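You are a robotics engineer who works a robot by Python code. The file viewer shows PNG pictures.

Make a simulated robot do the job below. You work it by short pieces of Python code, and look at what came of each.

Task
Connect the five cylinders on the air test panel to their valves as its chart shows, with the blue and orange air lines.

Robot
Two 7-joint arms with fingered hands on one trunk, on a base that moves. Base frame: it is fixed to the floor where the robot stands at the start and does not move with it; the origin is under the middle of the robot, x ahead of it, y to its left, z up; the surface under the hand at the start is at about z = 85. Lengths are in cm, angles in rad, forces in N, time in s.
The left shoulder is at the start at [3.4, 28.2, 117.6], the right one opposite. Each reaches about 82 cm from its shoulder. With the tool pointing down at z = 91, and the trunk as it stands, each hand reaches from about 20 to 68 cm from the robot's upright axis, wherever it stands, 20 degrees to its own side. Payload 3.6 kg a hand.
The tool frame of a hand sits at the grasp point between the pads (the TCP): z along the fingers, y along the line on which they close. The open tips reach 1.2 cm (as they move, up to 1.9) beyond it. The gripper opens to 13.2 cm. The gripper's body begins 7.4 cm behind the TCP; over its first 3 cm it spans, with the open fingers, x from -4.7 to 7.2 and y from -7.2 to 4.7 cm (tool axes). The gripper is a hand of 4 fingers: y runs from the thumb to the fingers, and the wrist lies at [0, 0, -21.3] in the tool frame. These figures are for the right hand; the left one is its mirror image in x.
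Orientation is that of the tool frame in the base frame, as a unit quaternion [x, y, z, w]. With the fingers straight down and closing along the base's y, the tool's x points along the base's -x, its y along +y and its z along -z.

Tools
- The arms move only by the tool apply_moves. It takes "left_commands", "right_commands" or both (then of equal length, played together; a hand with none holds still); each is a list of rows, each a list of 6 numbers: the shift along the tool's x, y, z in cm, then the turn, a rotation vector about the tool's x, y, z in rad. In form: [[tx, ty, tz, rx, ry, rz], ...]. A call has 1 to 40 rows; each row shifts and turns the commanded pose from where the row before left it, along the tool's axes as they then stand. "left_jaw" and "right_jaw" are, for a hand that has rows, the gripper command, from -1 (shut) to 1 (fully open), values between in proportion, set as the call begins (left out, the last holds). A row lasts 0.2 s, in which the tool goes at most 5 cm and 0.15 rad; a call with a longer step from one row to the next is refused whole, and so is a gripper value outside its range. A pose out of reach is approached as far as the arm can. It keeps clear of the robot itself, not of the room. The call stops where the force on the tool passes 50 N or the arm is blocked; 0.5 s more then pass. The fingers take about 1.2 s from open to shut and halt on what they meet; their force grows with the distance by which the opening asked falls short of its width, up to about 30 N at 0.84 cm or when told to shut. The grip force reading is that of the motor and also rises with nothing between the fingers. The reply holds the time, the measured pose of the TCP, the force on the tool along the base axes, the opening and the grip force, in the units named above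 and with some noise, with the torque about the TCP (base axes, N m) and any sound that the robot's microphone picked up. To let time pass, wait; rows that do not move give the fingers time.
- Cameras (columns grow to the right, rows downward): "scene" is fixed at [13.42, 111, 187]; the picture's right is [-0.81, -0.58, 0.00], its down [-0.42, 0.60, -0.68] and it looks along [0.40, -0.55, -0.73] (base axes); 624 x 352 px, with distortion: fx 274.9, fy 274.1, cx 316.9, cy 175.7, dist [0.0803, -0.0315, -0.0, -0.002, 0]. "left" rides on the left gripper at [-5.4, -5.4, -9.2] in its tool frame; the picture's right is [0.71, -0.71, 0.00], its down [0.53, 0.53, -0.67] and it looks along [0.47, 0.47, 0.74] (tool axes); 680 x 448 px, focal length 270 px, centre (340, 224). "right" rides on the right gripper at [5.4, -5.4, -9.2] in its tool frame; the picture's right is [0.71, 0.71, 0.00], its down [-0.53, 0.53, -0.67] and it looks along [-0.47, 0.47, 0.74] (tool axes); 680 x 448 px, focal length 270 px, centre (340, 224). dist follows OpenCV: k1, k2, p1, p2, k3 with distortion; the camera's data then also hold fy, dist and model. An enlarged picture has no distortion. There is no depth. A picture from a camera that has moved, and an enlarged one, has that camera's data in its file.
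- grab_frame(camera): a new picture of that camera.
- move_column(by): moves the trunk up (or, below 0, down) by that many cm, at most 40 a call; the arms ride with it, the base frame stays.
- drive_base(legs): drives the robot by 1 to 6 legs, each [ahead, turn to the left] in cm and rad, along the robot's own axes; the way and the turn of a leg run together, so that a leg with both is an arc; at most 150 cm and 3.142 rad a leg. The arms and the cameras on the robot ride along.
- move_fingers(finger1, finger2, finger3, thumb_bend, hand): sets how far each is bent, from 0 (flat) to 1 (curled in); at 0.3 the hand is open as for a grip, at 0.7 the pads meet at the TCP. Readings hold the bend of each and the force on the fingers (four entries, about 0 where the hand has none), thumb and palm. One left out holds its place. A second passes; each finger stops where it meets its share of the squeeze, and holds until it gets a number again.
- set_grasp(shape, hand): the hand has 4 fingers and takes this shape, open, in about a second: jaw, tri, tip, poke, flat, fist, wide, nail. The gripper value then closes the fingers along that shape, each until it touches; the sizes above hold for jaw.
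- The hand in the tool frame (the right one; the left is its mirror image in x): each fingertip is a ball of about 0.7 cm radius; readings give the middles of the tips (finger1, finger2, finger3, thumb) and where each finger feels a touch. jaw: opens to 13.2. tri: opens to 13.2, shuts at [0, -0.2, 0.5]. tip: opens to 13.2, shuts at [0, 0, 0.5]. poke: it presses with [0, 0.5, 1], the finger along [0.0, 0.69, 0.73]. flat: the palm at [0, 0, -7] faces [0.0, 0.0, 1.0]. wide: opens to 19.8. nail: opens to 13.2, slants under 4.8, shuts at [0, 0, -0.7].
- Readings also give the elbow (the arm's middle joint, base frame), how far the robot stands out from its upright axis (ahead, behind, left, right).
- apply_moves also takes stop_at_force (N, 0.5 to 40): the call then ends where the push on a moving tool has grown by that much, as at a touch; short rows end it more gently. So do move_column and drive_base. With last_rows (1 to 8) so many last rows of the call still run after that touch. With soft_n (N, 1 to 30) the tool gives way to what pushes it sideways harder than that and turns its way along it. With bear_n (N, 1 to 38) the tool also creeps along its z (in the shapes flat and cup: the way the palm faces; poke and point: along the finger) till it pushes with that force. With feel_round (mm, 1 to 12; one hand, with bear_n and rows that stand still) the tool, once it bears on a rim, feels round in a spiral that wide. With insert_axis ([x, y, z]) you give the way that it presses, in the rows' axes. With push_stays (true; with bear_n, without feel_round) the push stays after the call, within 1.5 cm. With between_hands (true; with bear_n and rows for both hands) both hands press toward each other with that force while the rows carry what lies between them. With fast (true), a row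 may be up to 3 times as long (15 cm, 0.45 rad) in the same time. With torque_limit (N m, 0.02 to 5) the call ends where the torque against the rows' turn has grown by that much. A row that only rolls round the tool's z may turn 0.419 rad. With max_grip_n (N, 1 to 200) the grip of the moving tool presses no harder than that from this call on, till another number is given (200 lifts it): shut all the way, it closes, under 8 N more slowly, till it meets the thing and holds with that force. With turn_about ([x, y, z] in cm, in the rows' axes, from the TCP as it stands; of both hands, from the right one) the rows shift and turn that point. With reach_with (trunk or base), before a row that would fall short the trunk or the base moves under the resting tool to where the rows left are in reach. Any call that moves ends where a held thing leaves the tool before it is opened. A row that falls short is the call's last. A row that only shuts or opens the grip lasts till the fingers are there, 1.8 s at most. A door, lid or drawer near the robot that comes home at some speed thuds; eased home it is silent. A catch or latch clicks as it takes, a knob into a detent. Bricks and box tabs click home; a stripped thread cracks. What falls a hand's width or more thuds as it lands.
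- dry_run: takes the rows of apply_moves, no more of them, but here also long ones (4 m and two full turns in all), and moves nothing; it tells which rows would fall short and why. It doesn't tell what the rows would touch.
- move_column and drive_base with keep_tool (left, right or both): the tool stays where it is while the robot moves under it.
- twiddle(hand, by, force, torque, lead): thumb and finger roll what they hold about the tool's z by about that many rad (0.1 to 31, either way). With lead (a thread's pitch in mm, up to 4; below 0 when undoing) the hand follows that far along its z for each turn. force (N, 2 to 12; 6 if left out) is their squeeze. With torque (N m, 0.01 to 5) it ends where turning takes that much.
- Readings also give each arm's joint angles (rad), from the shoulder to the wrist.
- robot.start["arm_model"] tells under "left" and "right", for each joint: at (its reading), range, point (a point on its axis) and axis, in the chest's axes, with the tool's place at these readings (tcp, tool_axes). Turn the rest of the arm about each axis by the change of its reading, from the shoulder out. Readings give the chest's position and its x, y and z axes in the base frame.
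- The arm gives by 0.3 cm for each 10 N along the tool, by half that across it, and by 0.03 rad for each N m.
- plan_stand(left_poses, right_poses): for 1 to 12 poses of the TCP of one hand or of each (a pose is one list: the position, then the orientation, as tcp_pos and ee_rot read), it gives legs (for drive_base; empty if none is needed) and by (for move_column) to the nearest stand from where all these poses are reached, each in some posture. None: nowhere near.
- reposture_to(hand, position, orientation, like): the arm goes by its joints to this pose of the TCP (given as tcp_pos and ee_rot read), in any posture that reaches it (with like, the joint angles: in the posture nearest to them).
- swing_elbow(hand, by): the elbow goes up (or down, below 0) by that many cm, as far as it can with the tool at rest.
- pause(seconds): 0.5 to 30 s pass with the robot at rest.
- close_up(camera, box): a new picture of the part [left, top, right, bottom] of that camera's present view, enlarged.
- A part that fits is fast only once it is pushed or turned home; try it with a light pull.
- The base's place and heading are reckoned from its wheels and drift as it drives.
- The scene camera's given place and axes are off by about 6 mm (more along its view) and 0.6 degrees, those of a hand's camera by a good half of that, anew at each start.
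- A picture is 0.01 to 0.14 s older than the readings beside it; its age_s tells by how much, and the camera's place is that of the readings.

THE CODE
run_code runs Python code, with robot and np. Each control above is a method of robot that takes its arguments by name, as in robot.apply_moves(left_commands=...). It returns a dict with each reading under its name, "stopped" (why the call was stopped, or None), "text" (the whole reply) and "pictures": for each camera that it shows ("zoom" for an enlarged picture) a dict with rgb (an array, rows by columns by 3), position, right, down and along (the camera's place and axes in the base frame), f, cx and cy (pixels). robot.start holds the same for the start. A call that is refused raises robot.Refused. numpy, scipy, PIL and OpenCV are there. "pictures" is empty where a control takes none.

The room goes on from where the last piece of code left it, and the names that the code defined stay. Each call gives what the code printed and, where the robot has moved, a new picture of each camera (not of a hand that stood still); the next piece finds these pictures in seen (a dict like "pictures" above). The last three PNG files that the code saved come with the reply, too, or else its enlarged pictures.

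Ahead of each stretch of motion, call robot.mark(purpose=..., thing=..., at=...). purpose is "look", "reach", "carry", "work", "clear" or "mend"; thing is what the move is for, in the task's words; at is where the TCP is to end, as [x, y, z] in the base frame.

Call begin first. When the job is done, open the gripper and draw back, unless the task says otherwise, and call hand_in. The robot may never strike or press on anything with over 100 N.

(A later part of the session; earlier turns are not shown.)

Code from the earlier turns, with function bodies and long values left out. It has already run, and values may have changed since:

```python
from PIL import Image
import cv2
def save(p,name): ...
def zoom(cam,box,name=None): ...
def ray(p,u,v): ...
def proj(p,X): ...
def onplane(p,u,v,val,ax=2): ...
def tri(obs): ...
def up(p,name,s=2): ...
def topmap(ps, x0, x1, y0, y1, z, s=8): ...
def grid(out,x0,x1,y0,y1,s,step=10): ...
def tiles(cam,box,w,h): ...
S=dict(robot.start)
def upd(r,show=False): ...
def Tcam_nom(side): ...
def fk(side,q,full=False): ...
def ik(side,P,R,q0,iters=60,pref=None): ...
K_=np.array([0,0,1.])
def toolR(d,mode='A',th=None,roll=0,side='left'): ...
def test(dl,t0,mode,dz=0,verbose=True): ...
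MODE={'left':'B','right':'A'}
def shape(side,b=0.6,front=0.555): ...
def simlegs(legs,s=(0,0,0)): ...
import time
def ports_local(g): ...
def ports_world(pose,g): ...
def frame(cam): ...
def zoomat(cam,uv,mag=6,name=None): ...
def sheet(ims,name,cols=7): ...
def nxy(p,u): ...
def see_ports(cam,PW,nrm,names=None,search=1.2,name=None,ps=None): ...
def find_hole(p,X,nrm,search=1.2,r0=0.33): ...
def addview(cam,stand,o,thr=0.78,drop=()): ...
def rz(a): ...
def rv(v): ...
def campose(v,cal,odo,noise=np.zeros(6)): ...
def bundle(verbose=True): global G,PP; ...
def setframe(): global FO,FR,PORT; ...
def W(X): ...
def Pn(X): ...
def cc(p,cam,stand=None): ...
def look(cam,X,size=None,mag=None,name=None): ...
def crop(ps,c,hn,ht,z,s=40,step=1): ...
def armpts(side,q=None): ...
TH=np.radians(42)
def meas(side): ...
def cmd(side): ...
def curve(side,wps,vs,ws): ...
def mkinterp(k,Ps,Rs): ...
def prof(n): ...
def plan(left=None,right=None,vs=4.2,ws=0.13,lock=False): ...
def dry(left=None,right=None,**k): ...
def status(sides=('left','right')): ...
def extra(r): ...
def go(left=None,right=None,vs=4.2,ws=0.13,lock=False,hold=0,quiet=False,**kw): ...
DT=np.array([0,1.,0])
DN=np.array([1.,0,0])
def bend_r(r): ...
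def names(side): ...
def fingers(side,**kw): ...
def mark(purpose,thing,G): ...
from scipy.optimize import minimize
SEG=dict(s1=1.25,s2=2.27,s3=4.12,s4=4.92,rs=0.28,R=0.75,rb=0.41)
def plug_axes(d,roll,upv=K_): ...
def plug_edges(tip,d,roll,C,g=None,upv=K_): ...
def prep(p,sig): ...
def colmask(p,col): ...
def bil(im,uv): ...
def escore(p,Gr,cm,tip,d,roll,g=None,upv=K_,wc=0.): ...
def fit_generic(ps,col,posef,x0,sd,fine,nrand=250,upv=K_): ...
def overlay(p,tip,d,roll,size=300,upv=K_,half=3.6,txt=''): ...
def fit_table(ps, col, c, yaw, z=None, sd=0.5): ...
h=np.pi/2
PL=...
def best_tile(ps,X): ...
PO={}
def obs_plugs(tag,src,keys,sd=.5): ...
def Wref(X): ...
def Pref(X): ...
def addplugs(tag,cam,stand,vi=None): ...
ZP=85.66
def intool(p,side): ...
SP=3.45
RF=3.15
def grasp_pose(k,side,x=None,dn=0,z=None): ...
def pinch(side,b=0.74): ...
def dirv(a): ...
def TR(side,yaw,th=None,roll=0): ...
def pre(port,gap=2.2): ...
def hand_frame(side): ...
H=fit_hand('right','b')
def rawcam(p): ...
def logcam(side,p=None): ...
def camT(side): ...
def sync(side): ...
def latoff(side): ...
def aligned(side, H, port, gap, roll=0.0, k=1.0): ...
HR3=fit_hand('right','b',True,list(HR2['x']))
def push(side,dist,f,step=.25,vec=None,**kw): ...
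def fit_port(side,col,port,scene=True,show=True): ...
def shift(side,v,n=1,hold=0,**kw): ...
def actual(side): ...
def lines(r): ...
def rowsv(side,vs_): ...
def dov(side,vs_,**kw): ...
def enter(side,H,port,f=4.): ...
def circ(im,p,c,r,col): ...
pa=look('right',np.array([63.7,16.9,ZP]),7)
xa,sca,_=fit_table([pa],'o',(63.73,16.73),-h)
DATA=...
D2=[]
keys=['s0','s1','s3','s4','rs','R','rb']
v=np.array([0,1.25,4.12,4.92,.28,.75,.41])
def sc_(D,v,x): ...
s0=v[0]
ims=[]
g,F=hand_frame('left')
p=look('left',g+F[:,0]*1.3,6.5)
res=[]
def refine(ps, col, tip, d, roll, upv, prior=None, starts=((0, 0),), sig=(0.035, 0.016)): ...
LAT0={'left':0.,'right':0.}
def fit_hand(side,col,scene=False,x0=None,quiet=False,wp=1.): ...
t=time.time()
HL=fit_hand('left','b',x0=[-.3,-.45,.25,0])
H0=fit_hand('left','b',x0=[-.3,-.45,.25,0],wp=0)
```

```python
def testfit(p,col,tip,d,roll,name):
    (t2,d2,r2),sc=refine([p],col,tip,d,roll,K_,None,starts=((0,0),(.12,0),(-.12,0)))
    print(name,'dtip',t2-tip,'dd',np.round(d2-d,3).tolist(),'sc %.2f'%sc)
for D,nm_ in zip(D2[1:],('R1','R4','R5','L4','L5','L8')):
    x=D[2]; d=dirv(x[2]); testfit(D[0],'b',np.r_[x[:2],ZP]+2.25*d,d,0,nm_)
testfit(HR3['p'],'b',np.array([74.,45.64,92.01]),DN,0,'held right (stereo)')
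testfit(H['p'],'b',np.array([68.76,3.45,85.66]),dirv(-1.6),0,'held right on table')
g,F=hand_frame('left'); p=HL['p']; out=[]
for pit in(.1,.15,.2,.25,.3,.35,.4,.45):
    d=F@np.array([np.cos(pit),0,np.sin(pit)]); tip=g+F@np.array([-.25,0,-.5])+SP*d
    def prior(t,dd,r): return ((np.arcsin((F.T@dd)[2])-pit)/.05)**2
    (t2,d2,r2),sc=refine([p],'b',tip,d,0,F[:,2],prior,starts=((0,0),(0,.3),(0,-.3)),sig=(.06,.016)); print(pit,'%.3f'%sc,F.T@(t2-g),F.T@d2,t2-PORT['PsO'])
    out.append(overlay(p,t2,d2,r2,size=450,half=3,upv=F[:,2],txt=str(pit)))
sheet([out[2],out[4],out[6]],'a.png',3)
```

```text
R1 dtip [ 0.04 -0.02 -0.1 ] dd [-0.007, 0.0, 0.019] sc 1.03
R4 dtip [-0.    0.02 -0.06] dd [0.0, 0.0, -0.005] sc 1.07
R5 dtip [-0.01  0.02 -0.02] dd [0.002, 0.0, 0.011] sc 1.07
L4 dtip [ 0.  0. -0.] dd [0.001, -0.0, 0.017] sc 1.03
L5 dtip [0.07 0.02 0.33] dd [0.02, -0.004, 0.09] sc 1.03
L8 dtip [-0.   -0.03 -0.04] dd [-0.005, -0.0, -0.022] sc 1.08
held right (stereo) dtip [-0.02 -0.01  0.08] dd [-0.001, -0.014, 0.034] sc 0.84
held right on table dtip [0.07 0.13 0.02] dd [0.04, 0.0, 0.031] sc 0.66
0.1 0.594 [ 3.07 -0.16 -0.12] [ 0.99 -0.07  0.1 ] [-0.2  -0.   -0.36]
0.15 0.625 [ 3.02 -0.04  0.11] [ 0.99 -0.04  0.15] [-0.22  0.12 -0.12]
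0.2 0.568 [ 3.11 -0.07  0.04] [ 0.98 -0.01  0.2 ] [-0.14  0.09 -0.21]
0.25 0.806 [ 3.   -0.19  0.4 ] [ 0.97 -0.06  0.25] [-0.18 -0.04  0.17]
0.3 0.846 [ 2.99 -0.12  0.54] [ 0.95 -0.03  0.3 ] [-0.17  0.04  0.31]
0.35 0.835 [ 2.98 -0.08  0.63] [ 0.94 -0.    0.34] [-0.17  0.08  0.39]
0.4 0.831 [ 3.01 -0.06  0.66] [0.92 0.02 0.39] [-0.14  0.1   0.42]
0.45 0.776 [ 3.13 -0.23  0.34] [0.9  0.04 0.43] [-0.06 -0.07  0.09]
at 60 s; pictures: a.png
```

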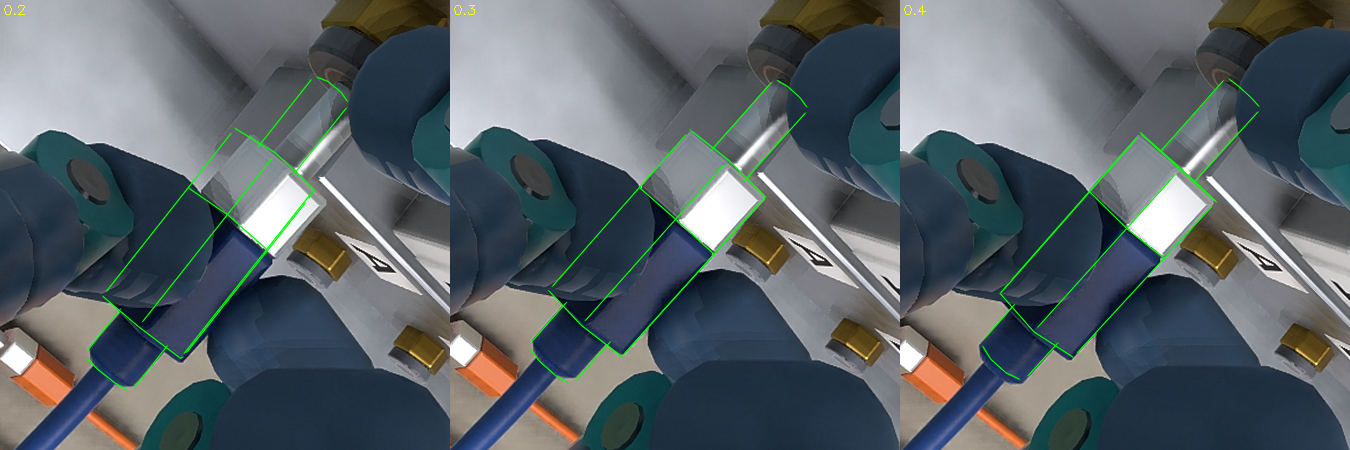

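```python
mark('mend','blue air line into PRESS OUT (stem met the rim)',cmd('left')[0]+[0,-.1,-.45])
fingers('left',thumb_bend=bend_r(3.4))
r,Fo,mv=dov('left',[np.array([-.15,0,0]),np.array([0,-.11,-.45]),np.zeros(3)])
sync('left'); HL=fit_hand('left','b',x0=HL['x']); print(PORT['PsO'],S['left_fingertips'],r.get('left_touch'))
p=look('left',PORT['PsO']-DN*1.9,mag=4.5); sheet([cv2.convertScaleAbs(np.asarray(p['rgb']).astype(np.uint8),alpha=1.3)]+HL['im'],'a.png')
```

```text
left [0.7, 1.0, 0.7, 0.53] [[-0.93, 0.04, 0.16], [0.08, -1.74, -3.96], [0.95, -0.03, 0.05], [0.0, -3.37, 0.53]] [9.0, 0.0, 8.8, 0.1, 0.0, 0.0] F [ 0.11  0.69 -0.4 ] None
left moved [-0.11 -0.07 -0.44] F [ 0.02 -0.51  0.4 ] ff [8.9, 0.0, 8.9, 0.0, 0.0, 0.0] | 
left in hand [-0.281, -0.527, 0.321, 0.002, -0.021, -0.056] lat exp -0.01 sc 0.90 tip(f,l,u) [ 2.99 -0.12  0.56] tip [ 74.25  75.77 104.39] d [0.99 0.02 0.16]
[ 74.51  75.8  104.53] [[-0.93, 0.04, 0.16], [0.08, -1.74, -3.96], [0.95, -0.03, 0.05], [0.0, -3.37, 0.53]] [[-0.7, 0.14, 0.73], None, [0.8, 0.32, 0.82], None]
at 62 s; pictures: scene, left, a.png
```

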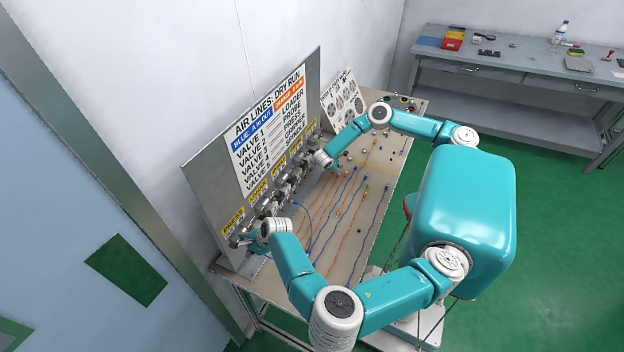

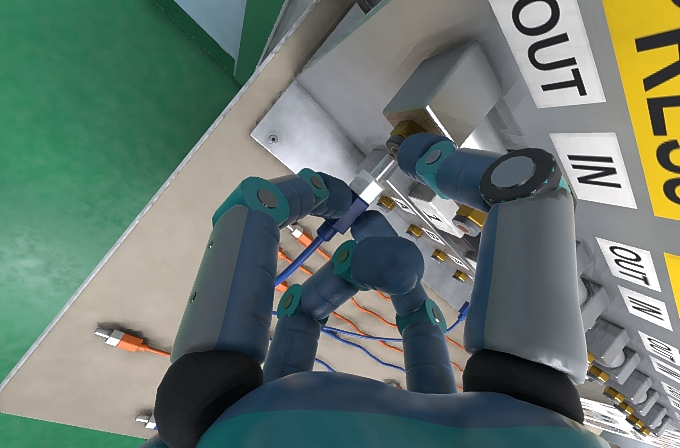

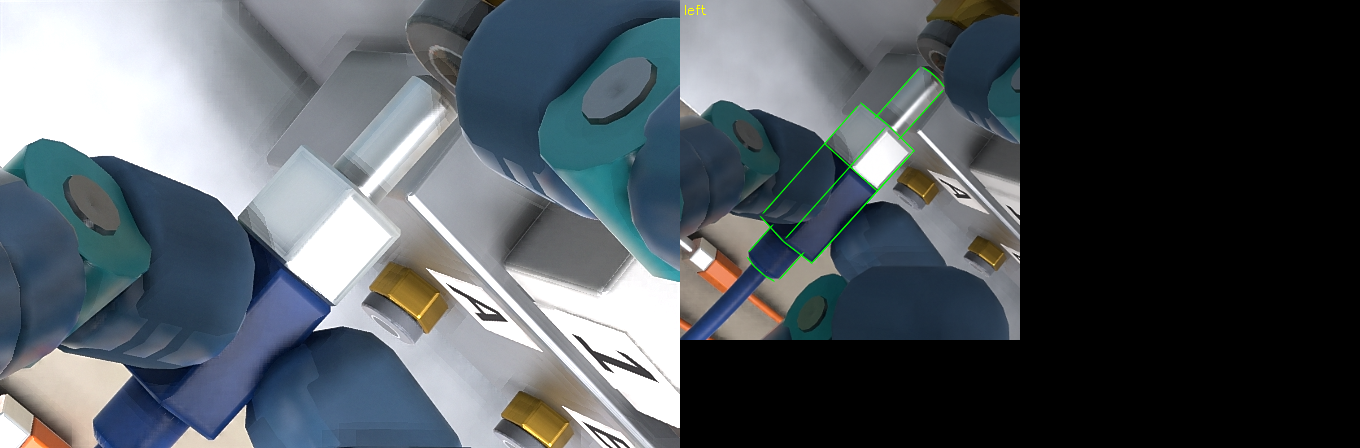

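```python
mark('work','blue air line into PRESS OUT',PORT['PsO']-DN*2.4)
V=lambda *a:np.array(a,float)
r,Fo,mv=dov('left',[V(0,0,.07),V(.2,0,0),V(.2,0,0),V(.15,0,.08),V(.15,0,.17),V(.15,0,.2),V(.15,0,0)],stop_at_force=3)
p=look('left',PORT['PsO']-DN*1.9,mag=4.5); F1=fit_port('left','b','PsO',scene=False); sheet([cv2.convertScaleAbs(np.asarray(p['rgb']).astype(np.uint8),alpha=1.3)]+F1['im'],'a.png'); print(r.get('left_touch'))
```

```text
left moved [ 0.5  -0.05 -0.01] F [0.68 1.11 0.9 ] ff [9.8, 0.0, 8.7, 0.0, 0.1, 0.0] | stopped in row 6 (left hand): the force on the tool changed by as much as was asked; the commanded pose now lies on the row's line, as far along as th
PsO depth 0.18 pitch 0.137 yaw -0.000 roll -0.02 sc 0.72
[[-0.65, 0.01, 0.79], None, [0.76, 0.28, 0.7], None]
at 64 s; pictures: scene, left, a.png
```

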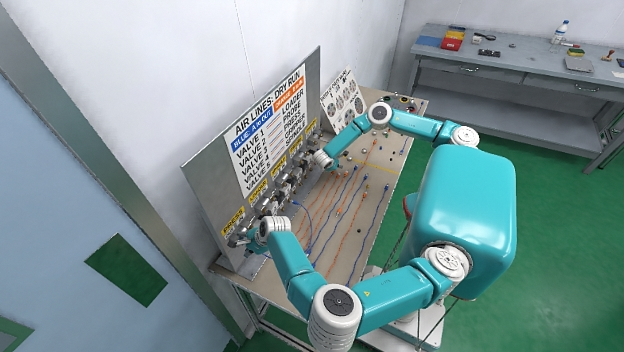

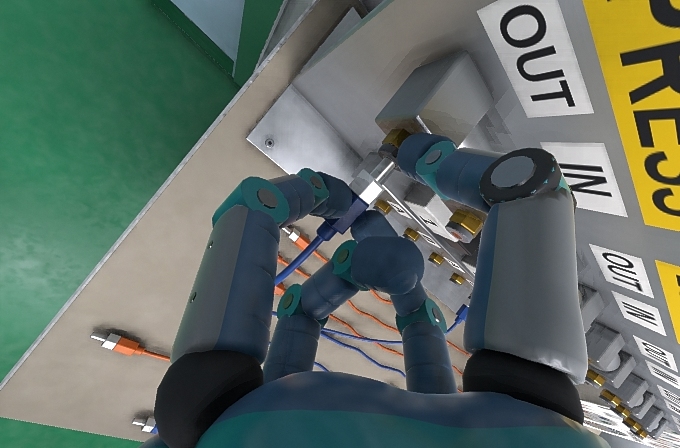

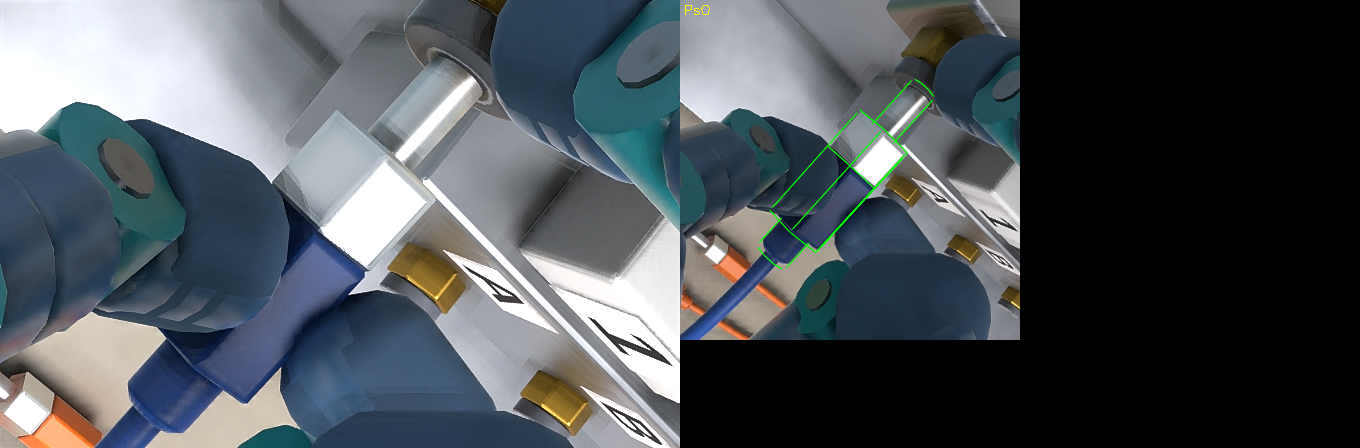

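```python
sync('left'); g,R=cmd('left'); c=PORT['PsO']+DN*.1; Q=rv(DT*.075)
g1=c+Q@(g-c)+V(0,0,.2); print(g,g1)
mark('work','blue air line into PRESS OUT',g1+DN*.5)
r=go([(g1,Q@R)],None,vs=.25,ws=.04,hold=1)
r,Fo,mv=dov('left',[V(.15,0,0)]*4,stop_at_force=4)
p=look('left',PORT['PsO']-DN*1.9,mag=4.5); F1=fit_port('left','b','PsO',scene=False); sheet([cv2.convertScaleAbs(np.asarray(p['rgb']).astype(np.uint8),alpha=1.3)]+F1['im'],'a.png'); print(r.get('left_touch'))
```

```text
[ 71.7   75.73 104.32] [ 71.69  75.73 104.74]
  >> left joints allow a turn about the tool's z of: [3.84, -2.094]
left G [ 71.59  75.82 104.85] err [-0.1   0.09  0.11] rot [0.004, 0.003, 0.001] F [-1.4   0.11 -1.1 ] q [1.77, 1.307, -1.752, 1.688, -1.606, 0.979, 0.822] ff [9.2, 0.1, 8.9, 0.0, 0.0, 0.0] bend [0.7, 1.0, 0.7, 0.53]
left moved [0.32 0.08 0.04] F [-1.96  0.4   0.9 ] ff [0.0, 0.1, 0.1, 0.0, 0.1, 0.1] | stopped in row 4 (left hand): the force on the tool changed by as much as was asked; the commanded pose now lies on the row's line, as far along as th
PsO depth 0.52 pitch -0.047 yaw -0.078 roll -0.03 sc 0.48
None
at 67 s; pictures: scene, left, a.png
```

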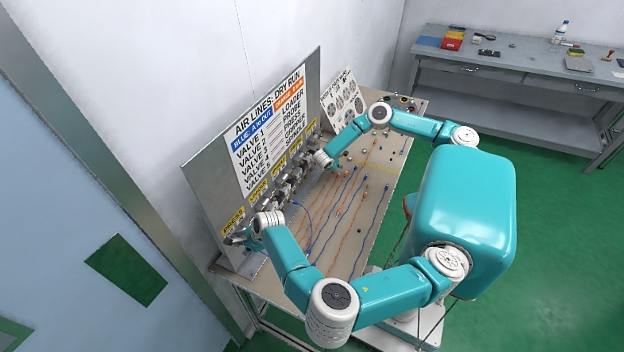

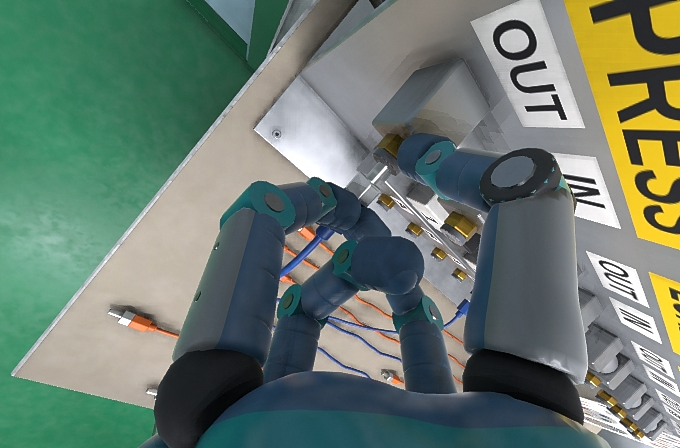

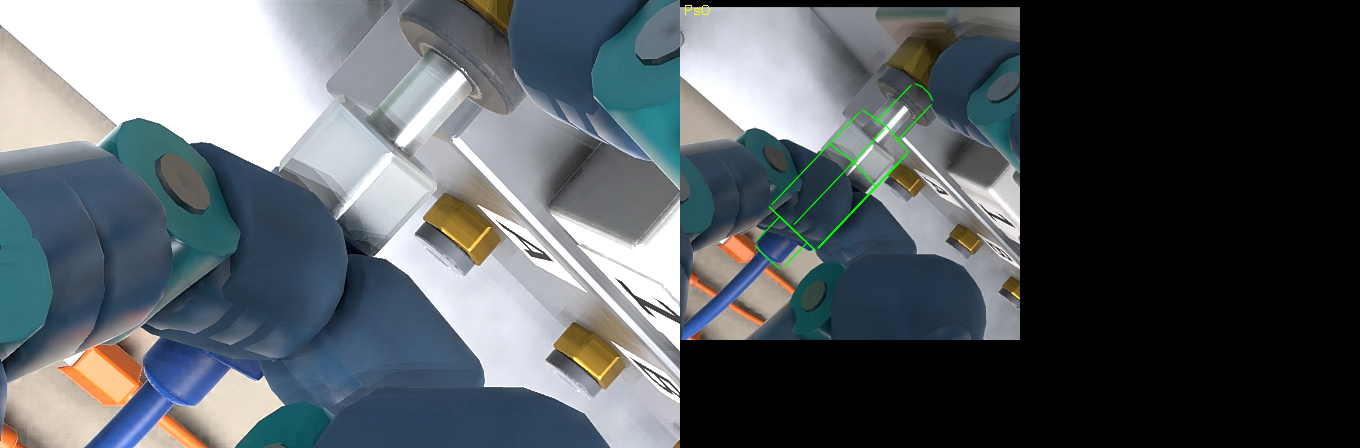

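```python
sync('left'); g,R=cmd('left'); Rb=TR('left',0,th=np.radians(36))
mark('work','blue air line into PRESS OUT (new grip behind the plug body)',PORT['PsO']-DN*4.1)
r=go([(g+V(-.3,0,.6),R),(PORT['PsO']+V(-4.05,0,1.2),Rb)],None,vs=.9,ws=.06)
fingers('left',finger1=bend_r(1.8),finger3=bend_r(1.8),thumb_bend=bend_r(RF))
def fit_port(side,col,port,scene=False,d0=.7):
    X=PORT[port]; ps=[]
    if side: ps.append(look(side,X-DN*1.8,6.8))
    if scene: ps.append(look('scene',X-DN*2,mag=6))
    def posef(x):  # depth, pitch, yaw, roll
        d=np.array([np.cos(x[1])*np.cos(x[2]),np.cos(x[1])*np.sin(x[2]),np.sin(x[1])]); return X+DN*.2+d*(x[0]-.2),d,x[3]
    x,sc=fit_generic(ps,col,posef,[d0,.02,0,0],[.3,.05,.02,.3],[.06,.03,.02,.12],nrand=400)
    def prior(t,d,r):
        e=t+d*((X[0]+.2-t[0])/d[0])-X; return .004*((e[1]/.05)**2+(e[2]/.05)**2+(d[1]/.04)**2+((d[2]-.02)/.06)**2)
    (tip,d,ro),sc=refine(ps,col,*posef(x),K_,prior,starts=((0,0),(.06,0),(-.06,0)))
    print(port,'depth %.2f pitch %.3f yaw %.3f roll %.2f'%(tip[0]-X[0],d[2],d[1],ro),'off',(tip-X)[1:],'sc %.2f'%sc)
    return dict(depth=tip[0]-X[0],sc=sc,tip=tip,d=d,im=[overlay(q,tip,d,ro,size=340,half=3.2,txt=port) for q in ps],ps=ps)
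F1=fit_port('left','b','PsO',d0=.5); sheet(F1['im'],'a.png')
```

```text
>> left joints allow a turn about the tool's z of: [4.014, -2.094]
left G [ 70.4   75.6  105.65] err [-0.06 -0.2  -0.08] rot [-0.001, -0.002, 0.001] F [-0.3   0.65  0.3 ] q [1.763, 1.412, -1.747, 1.864, -1.798, 0.89, 0.951] ff [0.1, 0.0, 0.0, 0.0, 0.1, 0.0] bend [0.74, 1.0, 0.74, 0.53]
left [0.63, 1.0, 0.63, 0.55] [[-1.84, 0.03, 0.47], [0.08, -1.74, -3.96], [1.83, 0.01, 0.47], [0.06, -3.13, 0.53]] [0.0, 0.1, 0.0, 0.0, 0.0, 0.1] F [-0.75  0.42  0.6 ] None
PsO depth 0.23 pitch 0.126 yaw 0.032 roll 0.05 off [-0.01 -0.03] sc 0.92
at 69 s; pictures: scene, left, a.png
```

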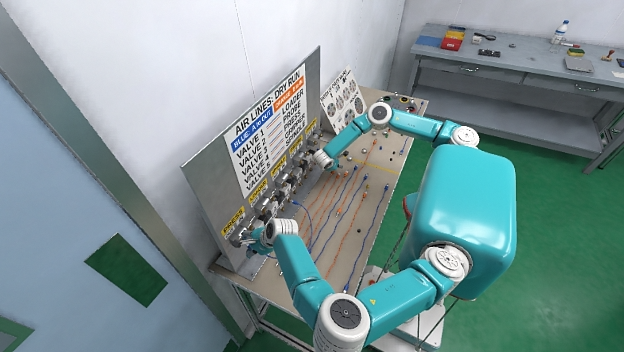

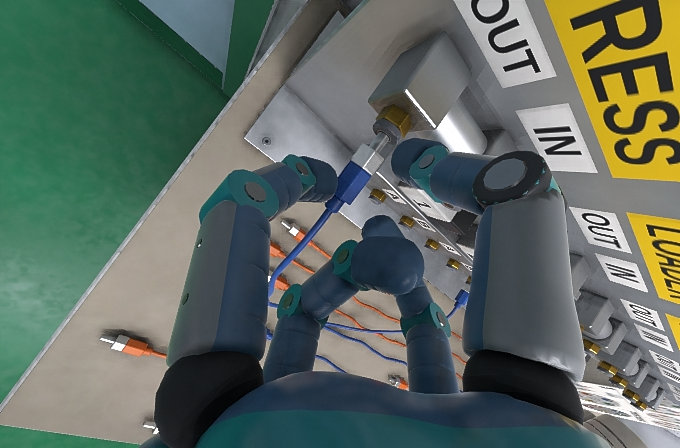

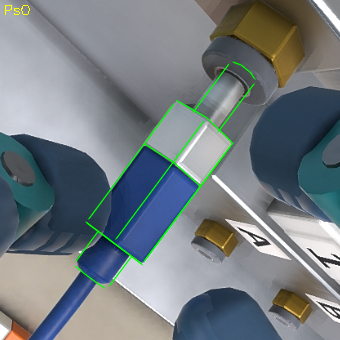

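```python
fingers('left',thumb_bend=bend_r(3.7))
sync('left')
def boot_pose(side,F1,th=TH,roll=0.):
    c=F1['tip']-F1['d']*4.5; return c+V(.05,0,-.36),TR(side,0,th=th,roll=roll)
gb,Rb=boot_pose('left',F1,np.radians(43)); print(gb)
r=go([(gb+V(0,0,1),Rb),(gb,Rb)],None,vs=.8,ws=.06,hold=1); print(actual('left')[0])
r=pinch('left',.85)
mark('work','blue air line into PRESS OUT',PORT['PsO']-DN*2.9)
ax=PORT['PsO']-(F1['tip']-F1['d']*4.5)
r,Fo,mv=dov('left',[V(.05,ax[1]/2,ax[2]/2)]*2+[V(.22,0,0)]*7,stop_at_force=18); print(r.get('left_touch'))
F1=fit_port('left','b','PsO',d0=1.2); sheet(F1['im'],'a.png')
```

```text
left [0.63, 1.0, 0.63, 0.51] [[-1.84, 0.03, 0.47], [0.08, -1.74, -3.96], [1.83, 0.01, 0.47], [0.05, -3.8, 0.54]] [0.0, 0.0, 0.0, 0.0, 0.0, 0.1] F [0.39 0.55 0.8 ] None
[ 70.33  75.64 103.57]
  >> left joints allow a turn about the tool's z of: [4.538, -1.92]
left G [ 70.46  75.69 103.55] err [ 0.13  0.04 -0.02] rot [0.002, -0.007, 0.001] F [-0.39 -0.55 -0.3 ] q [1.676, 1.438, -1.747, 1.962, -2.094, 0.801, 1.173] ff [0.0, 0.1, 0.0, 0.0, 0.0, 0.0] bend [0.63, 1.0, 0.63, 0.51]
[ 70.4   75.66 103.68]
left [0.71, 1.0, 0.71, 0.51] [[-0.72, -0.01, 0.13], [0.08, -1.74, -3.96], [0.72, 0.04, 0.12], [0.05, -3.8, 0.54]] [10.1, 0.0, 10.0, 0.0, 0.0, 0.0] F [0.05 0.3  0.1 ] None
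  touch [[-0.33, -0.14, 0.22], None, [0.38, -0.1, 0.03], None] width 2.43 force 10.6
left moved [1.02 0.2  0.41] F [-12.44  -1.94  -1.5 ] ff [13.0, 0.1, 18.3, 0.0, 0.1, 0.0] | heard: snap
[[-0.45, -0.28, 0.16], None, [0.48, -0.33, 0.21], None]
PsO depth 1.27 pitch 0.003 yaw 0.025 roll 0.07 off [0.06 0.03] sc 0.86
at 74 s; pictures: scene, left, a.png
```

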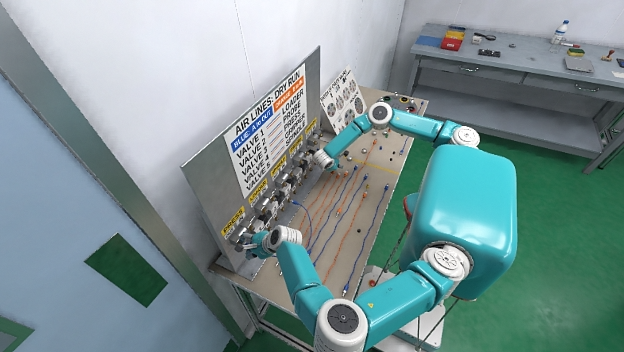

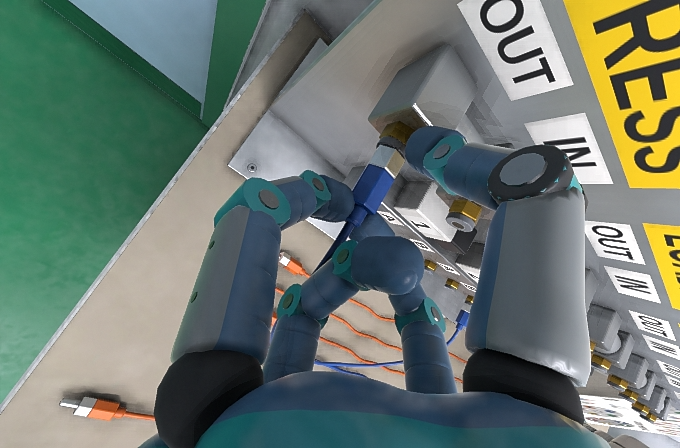

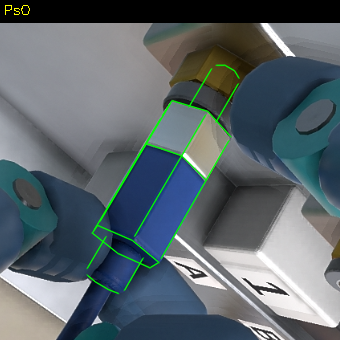

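```python
def pulltest(side,Fpush):
    back=.045*max(0,-Fpush)+.42
    r,F,mv=dov(side,[V(-back/2,0,0)]*2+[V(0,0,0)]*2); return F[0]
mark('work','blue air line in PRESS OUT (light pull)',PORT['PsO']-DN*3.3)
print('pull',pulltest('left',Fo[0]))
F1=fit_port('left','b','PsO',d0=1.25)
mark('clear','blue air line in PRESS OUT',PORT['PsO']-DN*3.3)
fingers('left',finger1=bend_r(1.9),finger3=bend_r(1.9))
p=look('scene',V(62,58,92),42,name='b')
pl_=cc(frame('left'),'left')
m=crop([look('left',V(60,66,85.3),mag=1.5)],[60,62],14,22,85.3,18,5); Image.fromarray(m).save('a.png')
```

```text
left moved [-0.11  0.    0.11] F [ 4.58 -0.   -2.55] ff [7.7, 0.0, 8.0, 0.0, 0.0, 0.0] | 
pull 4.582245780508683
PsO depth 1.28 pitch -0.024 yaw 0.017 roll 0.07 off [0.04 0.03] sc 0.85
left [0.62, 1.0, 0.62, 0.51] [[-2.07, -0.02, 0.44], [0.08, -1.74, -3.96], [2.01, -0.12, 0.53], [0.05, -3.8, 0.54]] [0.0, 0.1, 0.0, 0.1, 0.0, 0.1] F [-0.24 -0.27  0.2 ] None
at 77 s; pictures: scene, left, b.png, a.png
```

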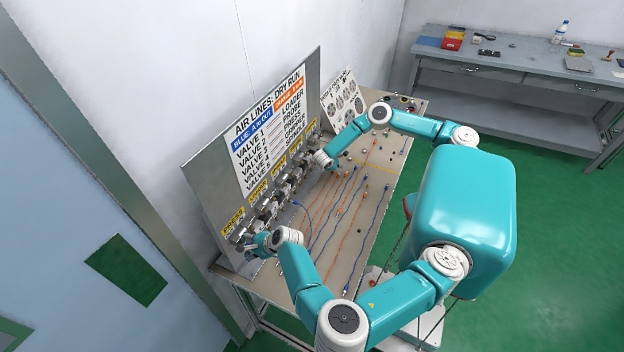

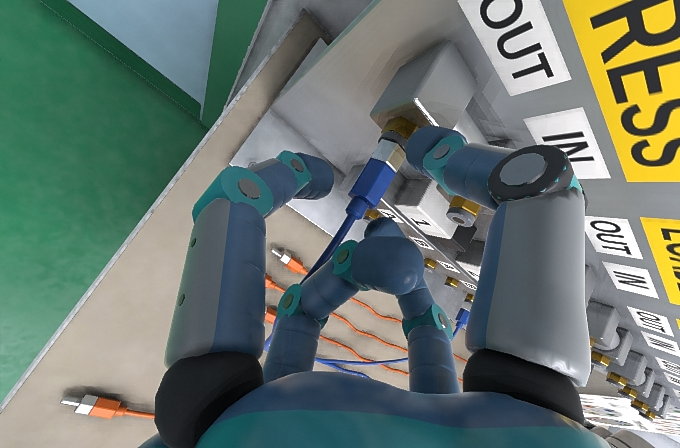

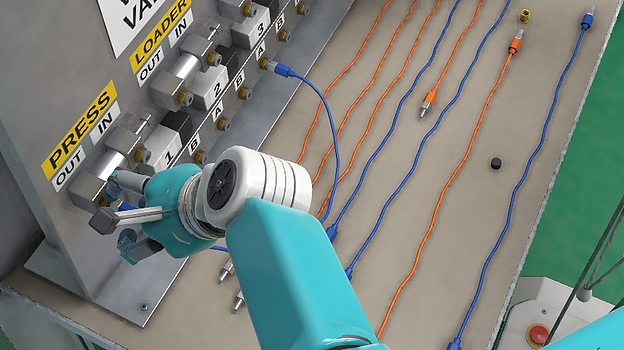

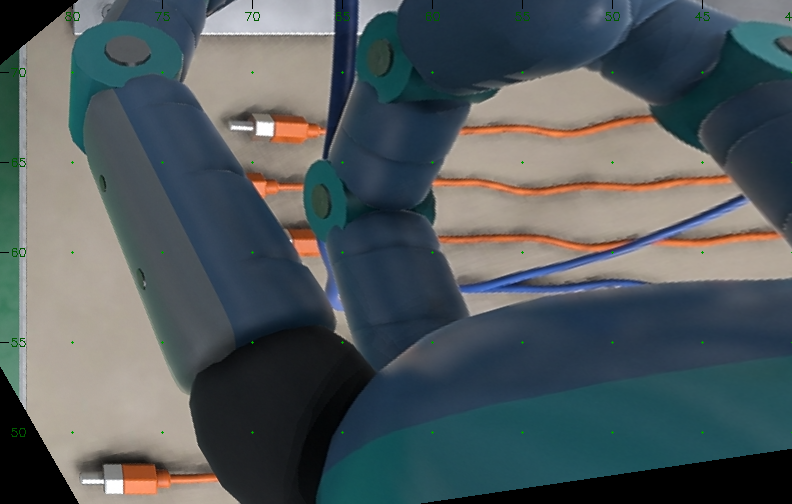

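```python
DONE=[('3A','PsO')]
sync('left'); g,R=cmd('left')
wl=[(g+V(-2.2,0,4.5),R),([66.5,68.5,107],TR('left',1.1)),([66.4,67.3,99],TR('left',h)),([66.5,67.9,90.5],TR('left',h))]
mark('reach','orange air line',V(66.8,67.9,85.8))
r=go(wl,None); logcam('left')
def locate(side,col,n,t,yaw,sd=.4):
    p=look(side,V(n,t,ZP),7); x,sc,pose=fit_table([p],col,(n,t),yaw,sd=sd); print(side,'plug',x,'sc %.2f'%sc); return x,sc,overlay(p,*pose,size=300,txt=side)
xL,scL,iL=locate('left','o',66.8,69.2,h); xR,scR,iR=locate('right','o',67.19,14.81,-h)
sheet([iL,iR],'a.png'); p=look('scene',V(62,58,92),42,name='b')
```

```text
>> left joints allow a turn about the tool's z of: [5.585, -0.349]
left G [66.44 67.98 90.39] err [-0.06  0.08 -0.11] rot [-0.003, -0.003, 0.001] F [ 0.3  -0.05  0.4 ] q [1.642, 0.543, -1.918, 1.276, -1.655, 1.632, 2.601] ff [0.0, 0.1, 0.0, 0.1, 0.1, 0.1] bend [0.62, 1.0, 0.62, 0.51]
left plug [66.81 69.34  1.51] sc 0.82
right plug [67.23 14.56 -1.58] sc 0.88
at 81 s; pictures: scene, left, a.png, b.png
```

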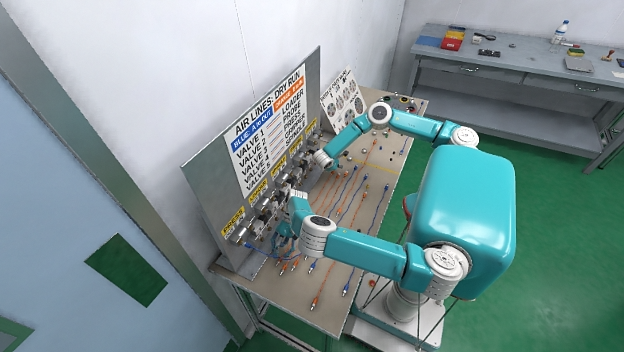

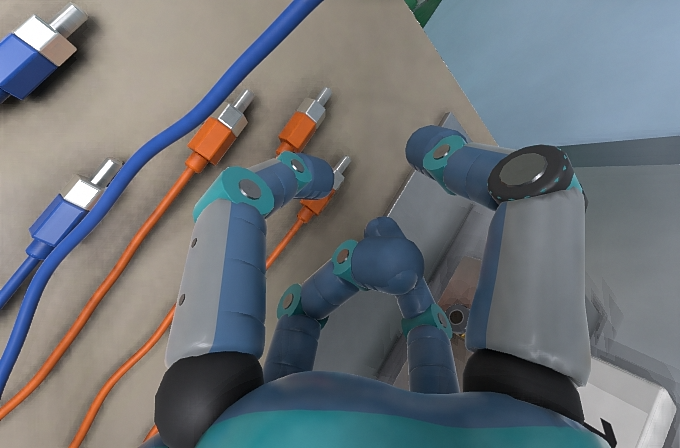

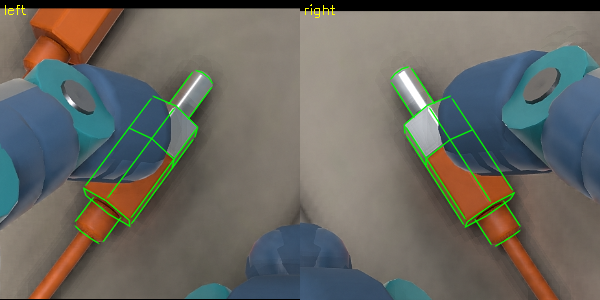

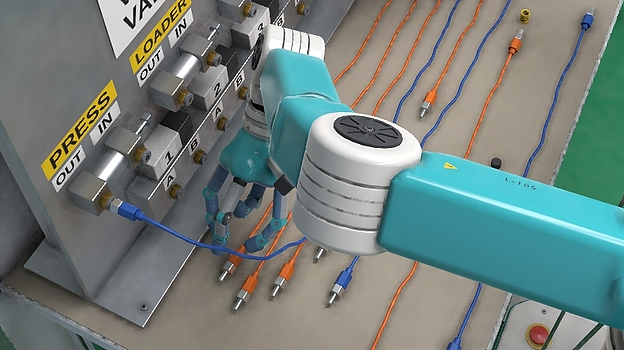

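```python
RF=3.4
def gpose(side,x,z=86.5):
    d=dirv(x[2]); return np.array([x[0],x[1],z])-(SP-2.27)*d,toolR(d,MODE[side],side=side)
def downaxis(side): return [float(a) for a in cmd(side)[1].T@-K_]
for s in('left','right'): sync(s)
gL,RL=gpose('left',xL); gR,RR=gpose('right',xR)
mark('reach','orange air line',gL-V(0,0,.7))
r=go([(gL+V(0,0,1.5),RL),(gL,RL)],[(gR+V(0,0,1.5),RR),(gR,RR)],vs=2.2)
print(actual('left')[0],gL,actual('right')[0],gR)
try:
    r=upd(robot.apply_moves(left_commands=[[0.]*6]*2,right_commands=[[0.]*6]*2,bear_n=6,insert_axis=downaxis('left')))
    print(r['clock'],lines(r))
    for s in('left','right'): print(s,actual(s)[0],FR.T@np.array(r.get(s+'_mean force') or r[s+'_contact_force']),r[s+'_finger forces'],r[s+'_fingertips'],r.get(s+'_touch'))
except robot.Refused as e: print('refused',e)
```

```text
>> left joints allow a turn about the tool's z of: [5.585, -0.349] | right joints allow a turn about the tool's z of: [3.491, -2.443]
left G [66.74 68.14 86.68] err [-0.   -0.03  0.18] rot [0.003, 0.002, 0.005] F [ 0.4  -0.06  0.5 ] q [1.58, 0.506, -1.946, 1.246, -1.714, 1.569, 2.588] ff [0.1, 0.0, 0.0, 0.0, 0.0, 0.1] bend [0.62, 1.0, 0.62, 0.51]
right G [67.2  16.04 86.55] err [-0.05  0.3   0.05] rot [0.001, -0.001, 0.0] F [-0.74 -0.9   0.2 ] q [1.587, 0.367, -1.944, 1.08, 1.529, -1.614, -0.529] ff [0.0, 0.0, 0.0, 0.0, 0.0, 0.0] bend [0.62, 1.0, 0.62, 0.55]
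[66.63 68.25 86.66] [66.74 68.17 86.5 ] [67.32 15.89 86.57] [67.24 15.74 86.5 ]
83.1 
left [66.72 68.26 86.18] [ 0.11 -0.3  -0.3 ] [0.0, 0.0, 0.0, 0.0, 0.0, 0.0] [[-2.07, -0.02, 0.44], [0.08, -1.74, -3.96], [2.01, -0.12, 0.53], [0.05, -3.8, 0.54]] None
right [67.27 16.   86.26] [0.31 0.12 1.44] [3.3, 0.0, 0.1, 0.0, 0.0, 0.0] [[1.93, 0.0, 0.45], [-0.04, -1.75, -3.74], [-2.05, -0.06, 0.52], [-0.06, -3.02, 0.46]] [[3.17, 0.37, 0.11], None, None, None]
at 83 s; pictures: scene, right, left
```

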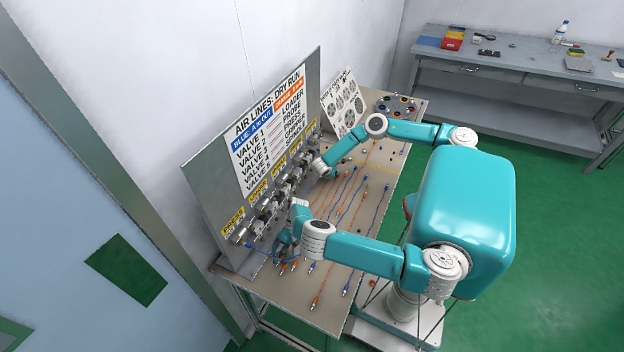

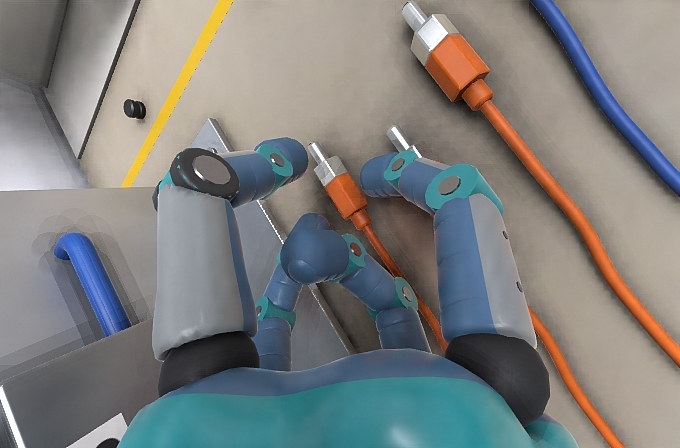

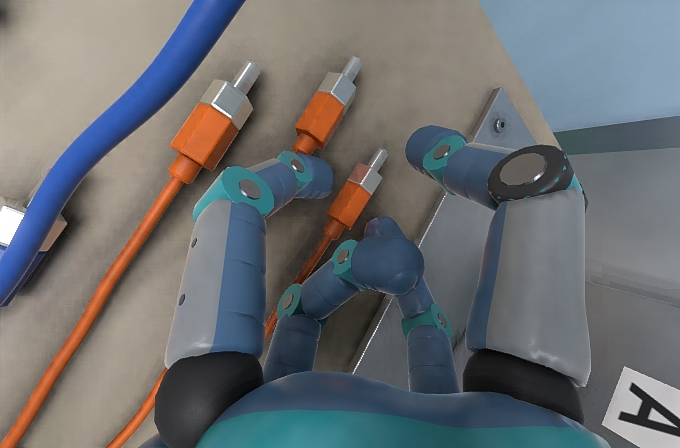

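```python
fingers('right',finger1=bend_r(1.4),finger3=bend_r(1.5),thumb_bend=bend_r(RF))
for s in('left','right'): sync(s)
gl,gr=cmd('left')[0],cmd('right')[0]; print(gl,gr)
r=go([(V(gL[0],gl[1],85.55),None)],[(V(gR[0]+.05,gr[1]-.1,85.55),None)],vs=.5,hold=2,quiet=True)
def report(r,sides=('left','right')):
    for s in sides: print(s,actual(s)[0],'F',FR.T@np.array(r.get(s+'_mean force') or r[s+'_contact_force']),r[s+'_finger forces'],r[s+'_fingertips'],r.get(s+'_touch'))
report(r)
```

```text
right [0.65, 1.0, 0.65, 0.53] [[1.57, -0.01, 0.45], [-0.04, -1.75, -3.74], [-1.51, 0.01, 0.48], [-0.05, -3.51, 0.55]] [0.0, 0.0, 0.0, 0.1, 0.0, 0.0] F [ 0.21 -0.64 -0.9 ] None
[66.73 68.25 86.19] [67.24 15.83 86.09]
  >> left joints allow a turn about the tool's z of: [5.585, -0.349] | right joints allow a turn about the tool's z of: [3.491, -2.443]
left [66.78 68.17 86.03] F [-0.88  1.19  8.3 ] [5.8, 0.0, 2.9, 0.0, 0.0, 0.0] [[-1.85, 0.0, 0.6], [0.08, -1.74, -3.96], [2.01, -0.12, 0.53], [0.05, -3.8, 0.54]] [[-1.79, 0.37, 1.25], None, [1.88, 0.43, 1.3], None]
right [67.11 15.92 85.81] F [1.39 0.69 4.98] [5.3, 0.0, 1.5, 0.0, 0.0, 0.1] [[1.57, 0.06, 0.59], [-0.04, -1.75, -3.74], [-1.5, 0.05, 0.57], [-0.05, -3.51, 0.55]] [[1.35, 0.39, 1.28], None, [-1.48, 0.31, 1.18], None]
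at 86 s; pictures: scene, right
```

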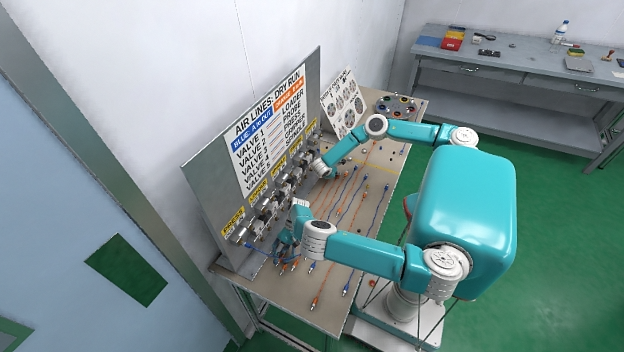

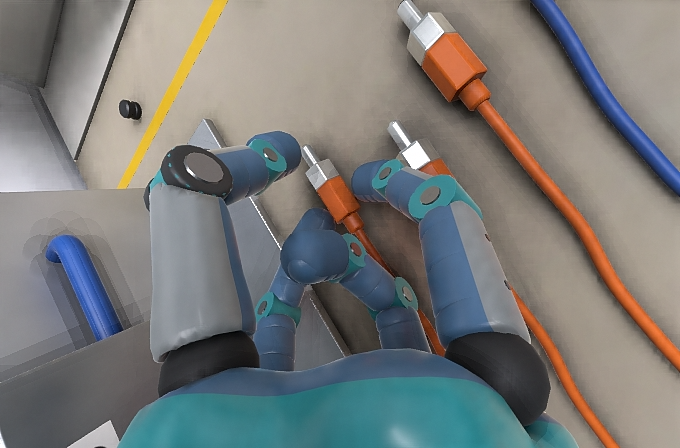

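```python
def pinch(side,b=0.85,front=None):
    (a,c),fr,_=names(side); kw={a:b,c:b}
    if front: kw[fr]=bend_r(front)
    r=upd(robot.move_fingers(hand=side,**{k:float(v) for k,v in kw.items()})); ft=np.array(r[side+'_fingertips']); i=[0,2] if MODE[side]=='A' else [3,1]
    print(side,'pinch tips',ft[i].tolist(),'ff',r[side+'_finger forces'][:4],'touch',[t for t in (r.get(side+'_touch') or []) if t is not None],'F',FR.T@np.array(r[side+'_contact_force']),lines(r)); return r
r=pinch('left',front=RF); r=pinch('right')
report(r)
```

```text
left pinch tips [[-1.32, 0.0, 0.52], [1.32, -0.05, 0.46]] ff [4.3, 0.1, 5.5, 0.0] touch [[-1.05, 0.32, 1.1], [1.14, 0.27, 1.18]] F [0.05 0.3  8.5 ] 
right pinch tips [[1.05, -0.02, 0.26], [-1.1, -0.05, 0.29]] ff [9.4, 0.0, 10.4, 0.0] touch [[0.69, 0.12, 0.41], [-0.81, 0.03, 0.5]] F [ 0.57 -0.9   3.8 ] 
left [66.73 68.21 85.97] F [-0.98 -0.31  8.5 ] [4.5, 0.0, 4.6, 0.0, 0.0, 0.0] [[-1.32, 0.0, 0.52], [0.08, -1.74, -3.96], [1.32, -0.05, 0.46], [-0.07, -3.49, 0.43]] [[-1.09, 0.32, 1.15], None, [1.2, 0.39, 1.2], None]
right [67.19 15.65 85.77] F [ 0.5  -0.32  4.66] [9.4, 0.0, 10.4, 0.0, 0.0, 0.0] [[1.05, -0.02, 0.26], [-0.04, -1.75, -3.74], [-1.1, -0.05, 0.29], [-0.05, -3.51, 0.55]] [[0.69, 0.12, 0.41], None, [-0.81, 0.03, 0.5], None]
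at 88 s; pictures: scene, left
```

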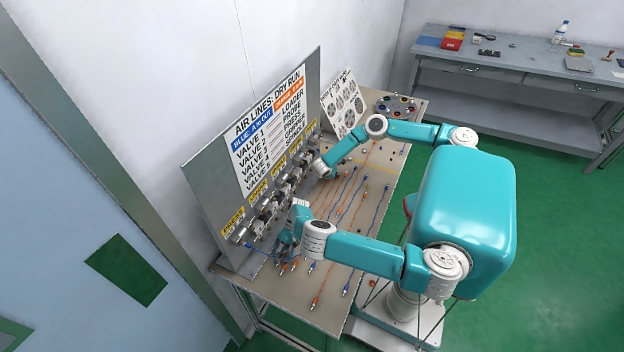

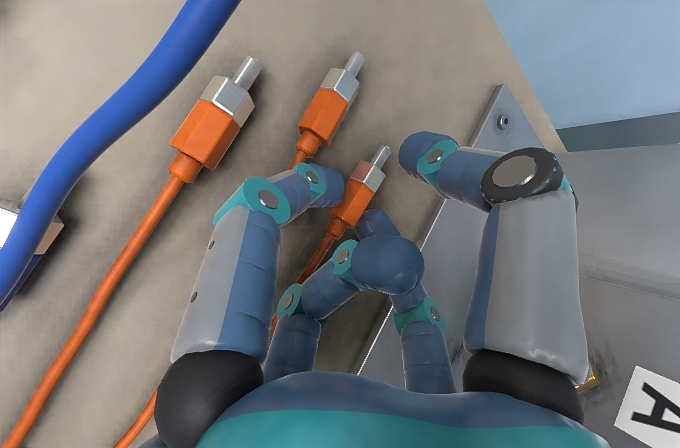

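```python
r,Fo,mv=dov('left',[V(0,0,.2)])
r=pinch('left'); report(r,['left'])
```

```text
left moved [-0.1  -0.06 -0.03] F [-1.92 -1.32  4.6 ] ff [2.0, 0.0, 3.2, 0.0, 0.0, 0.1] | 
left pinch tips [[-0.96, 0.0, 0.4], [1.24, 0.03, 0.46]] ff [7.7, 0.0, 8.7, 0.0] touch [[-0.74, 0.12, 0.65], [0.88, 0.19, 0.76]] F [-0.03 -0.2   4.3 ] 
left [66.56 68.17 85.76] F [-0.42 -0.16  4.84] [7.7, 0.0, 8.7, 0.0, 0.1, 0.0] [[-0.96, 0.0, 0.4], [0.08, -1.74, -3.96], [1.24, 0.03, 0.46], [-0.07, -3.49, 0.43]] [[-0.74, 0.12, 0.65], None, [0.88, 0.19, 0.76], None]
at 90 s; pictures: scene
```

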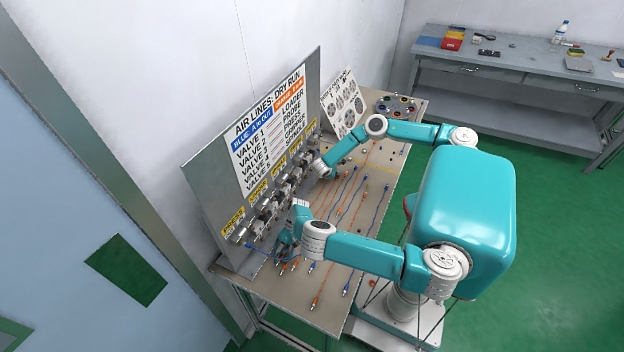

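```python
r,Fo,mv=dov('left',[V(0,0,.13)])
r=pinch('left',.9); report(r,['left'])
```

```text
left moved [-0.02 -0.01  0.02] F [-0.2   0.03  3.  ] ff [6.7, 0.0, 7.1, 0.0, 0.0, 0.0] | 
left pinch tips [[-0.96, 0.0, 0.4], [1.14, 0.02, 0.43]] ff [8.2, 0.0, 8.8, 0.1] touch [[-0.56, 0.05, 0.57], [0.73, 0.13, 0.57]] F [0.88 0.47 2.4 ] 
left [66.7  68.2  85.88] F [0.34 0.93 2.72] [8.2, 0.0, 8.8, 0.1, 0.0, 0.0] [[-0.96, 0.0, 0.4], [0.08, -1.74, -3.96], [1.14, 0.02, 0.43], [-0.07, -3.49, 0.43]] [[-0.56, 0.05, 0.57], None, [0.73, 0.13, 0.57], None]
at 91 s; pictures: scene
```

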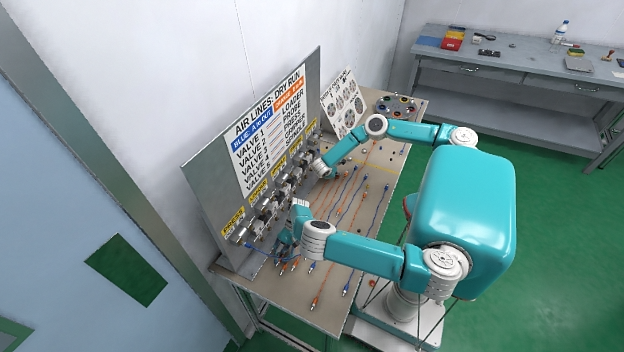

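```python
def pre(port,gap=1.6): return PORT[port]-DN*(3.25+gap)+[0,0,.25]
gl,gr=cmd('left')[0],cmd('right')[0]
wl=[(gl+[-.3,-.6,4],TR('left',h)),([66,67.5,99],TR('left',1.15)),(pre('PsI'),TR('left',0,th=np.radians(38)))]
wr=[(gr+[-.5,2,3.5],TR('right',-h)),([65.5,28,93.5],TR('right',-.85)),(pre('3B'),TR('right',0,th=np.radians(40)))]
mark('carry','orange air line to valve 3 B and PRESS IN',pre('3B'))
r=go(wl,wr,vs=3.2,lock=True); report(r)
for s in('left','right'): logcam(s); sync(s)
HR=fit_hand('right','o',True); HL=fit_hand('left','o')
sheet(HR['im']+HL['im'],'a.png',3); p=look('scene',V(64,55,95),42,name='b')
```

```text
>> left joints allow a turn about the tool's z of: [4.363, -1.745] | right joints allow a turn about the tool's z of: [5.236, -1.745]
left G [ 69.66  69.66 104.99] err [ 0.01 -0.14  0.21] rot [0.0, -0.004, -0.007] F [-0.05  0.31  0.2 ] q [1.906, 1.286, -1.929, 1.962, -1.944, 0.843, 1.253] ff [6.9, 0.0, 7.1, 0.0, 0.1, 0.1] bend [0.7, 1.0, 0.69, 0.53]
right G [69.69 40.56 92.18] err [ 0.04  0.17 -0.09] rot [-0.005, -0.001, -0.002] F [-0.08  0.11 -0.2 ] q [1.817, 0.29, -1.906, 1.494, 1.049, -1.031, -1.251] ff [7.2, 0.1, 7.2, 0.0, 0.1, 0.0] bend [0.7, 1.0, 0.69, 0.53]
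left [ 69.66  69.71 104.78] F [-0.05  0.31  0.2 ] [6.9, 0.0, 7.1, 0.0, 0.1, 0.1] [[-0.92, 0.06, 0.36], [0.08, -1.74, -3.96], [1.07, 0.02, 0.38], [-0.07, -3.49, 0.43]] [[-0.54, 0.07, 0.56], None, [0.75, 0.1, 0.66], None]
right [69.69 40.45 92.24] F [-0.08  0.11 -0.2 ] [7.2, 0.1, 7.2, 0.0, 0.1, 0.0] [[0.91, -0.03, 0.14], [-0.04, -1.75, -3.74], [-1.04, -0.04, 0.31], [-0.05, -3.51, 0.55]] [[0.62, 0.07, 0.45], None, [-0.75, 0.14, 0.51], None]
right in hand [-0.117, -0.34, 0.122, -0.029, -0.034, 0.099] lat exp 0.07 sc 1.25 tip(f,l,u) [ 3.31 -0.01  0.08] tip [73.   40.44 92.2 ] d [ 1.   -0.03  0.09]
left in hand [-0.051, -0.355, 0.142, -0.016, 0.047, -0.069] lat exp -0.08 sc 1.10 tip(f,l,u) [3.36 0.09 0.13] tip [ 73.02  69.78 104.69] d [1.   0.04 0.07]
at 96 s; pictures: scene, right, left, a.png, b.png
```

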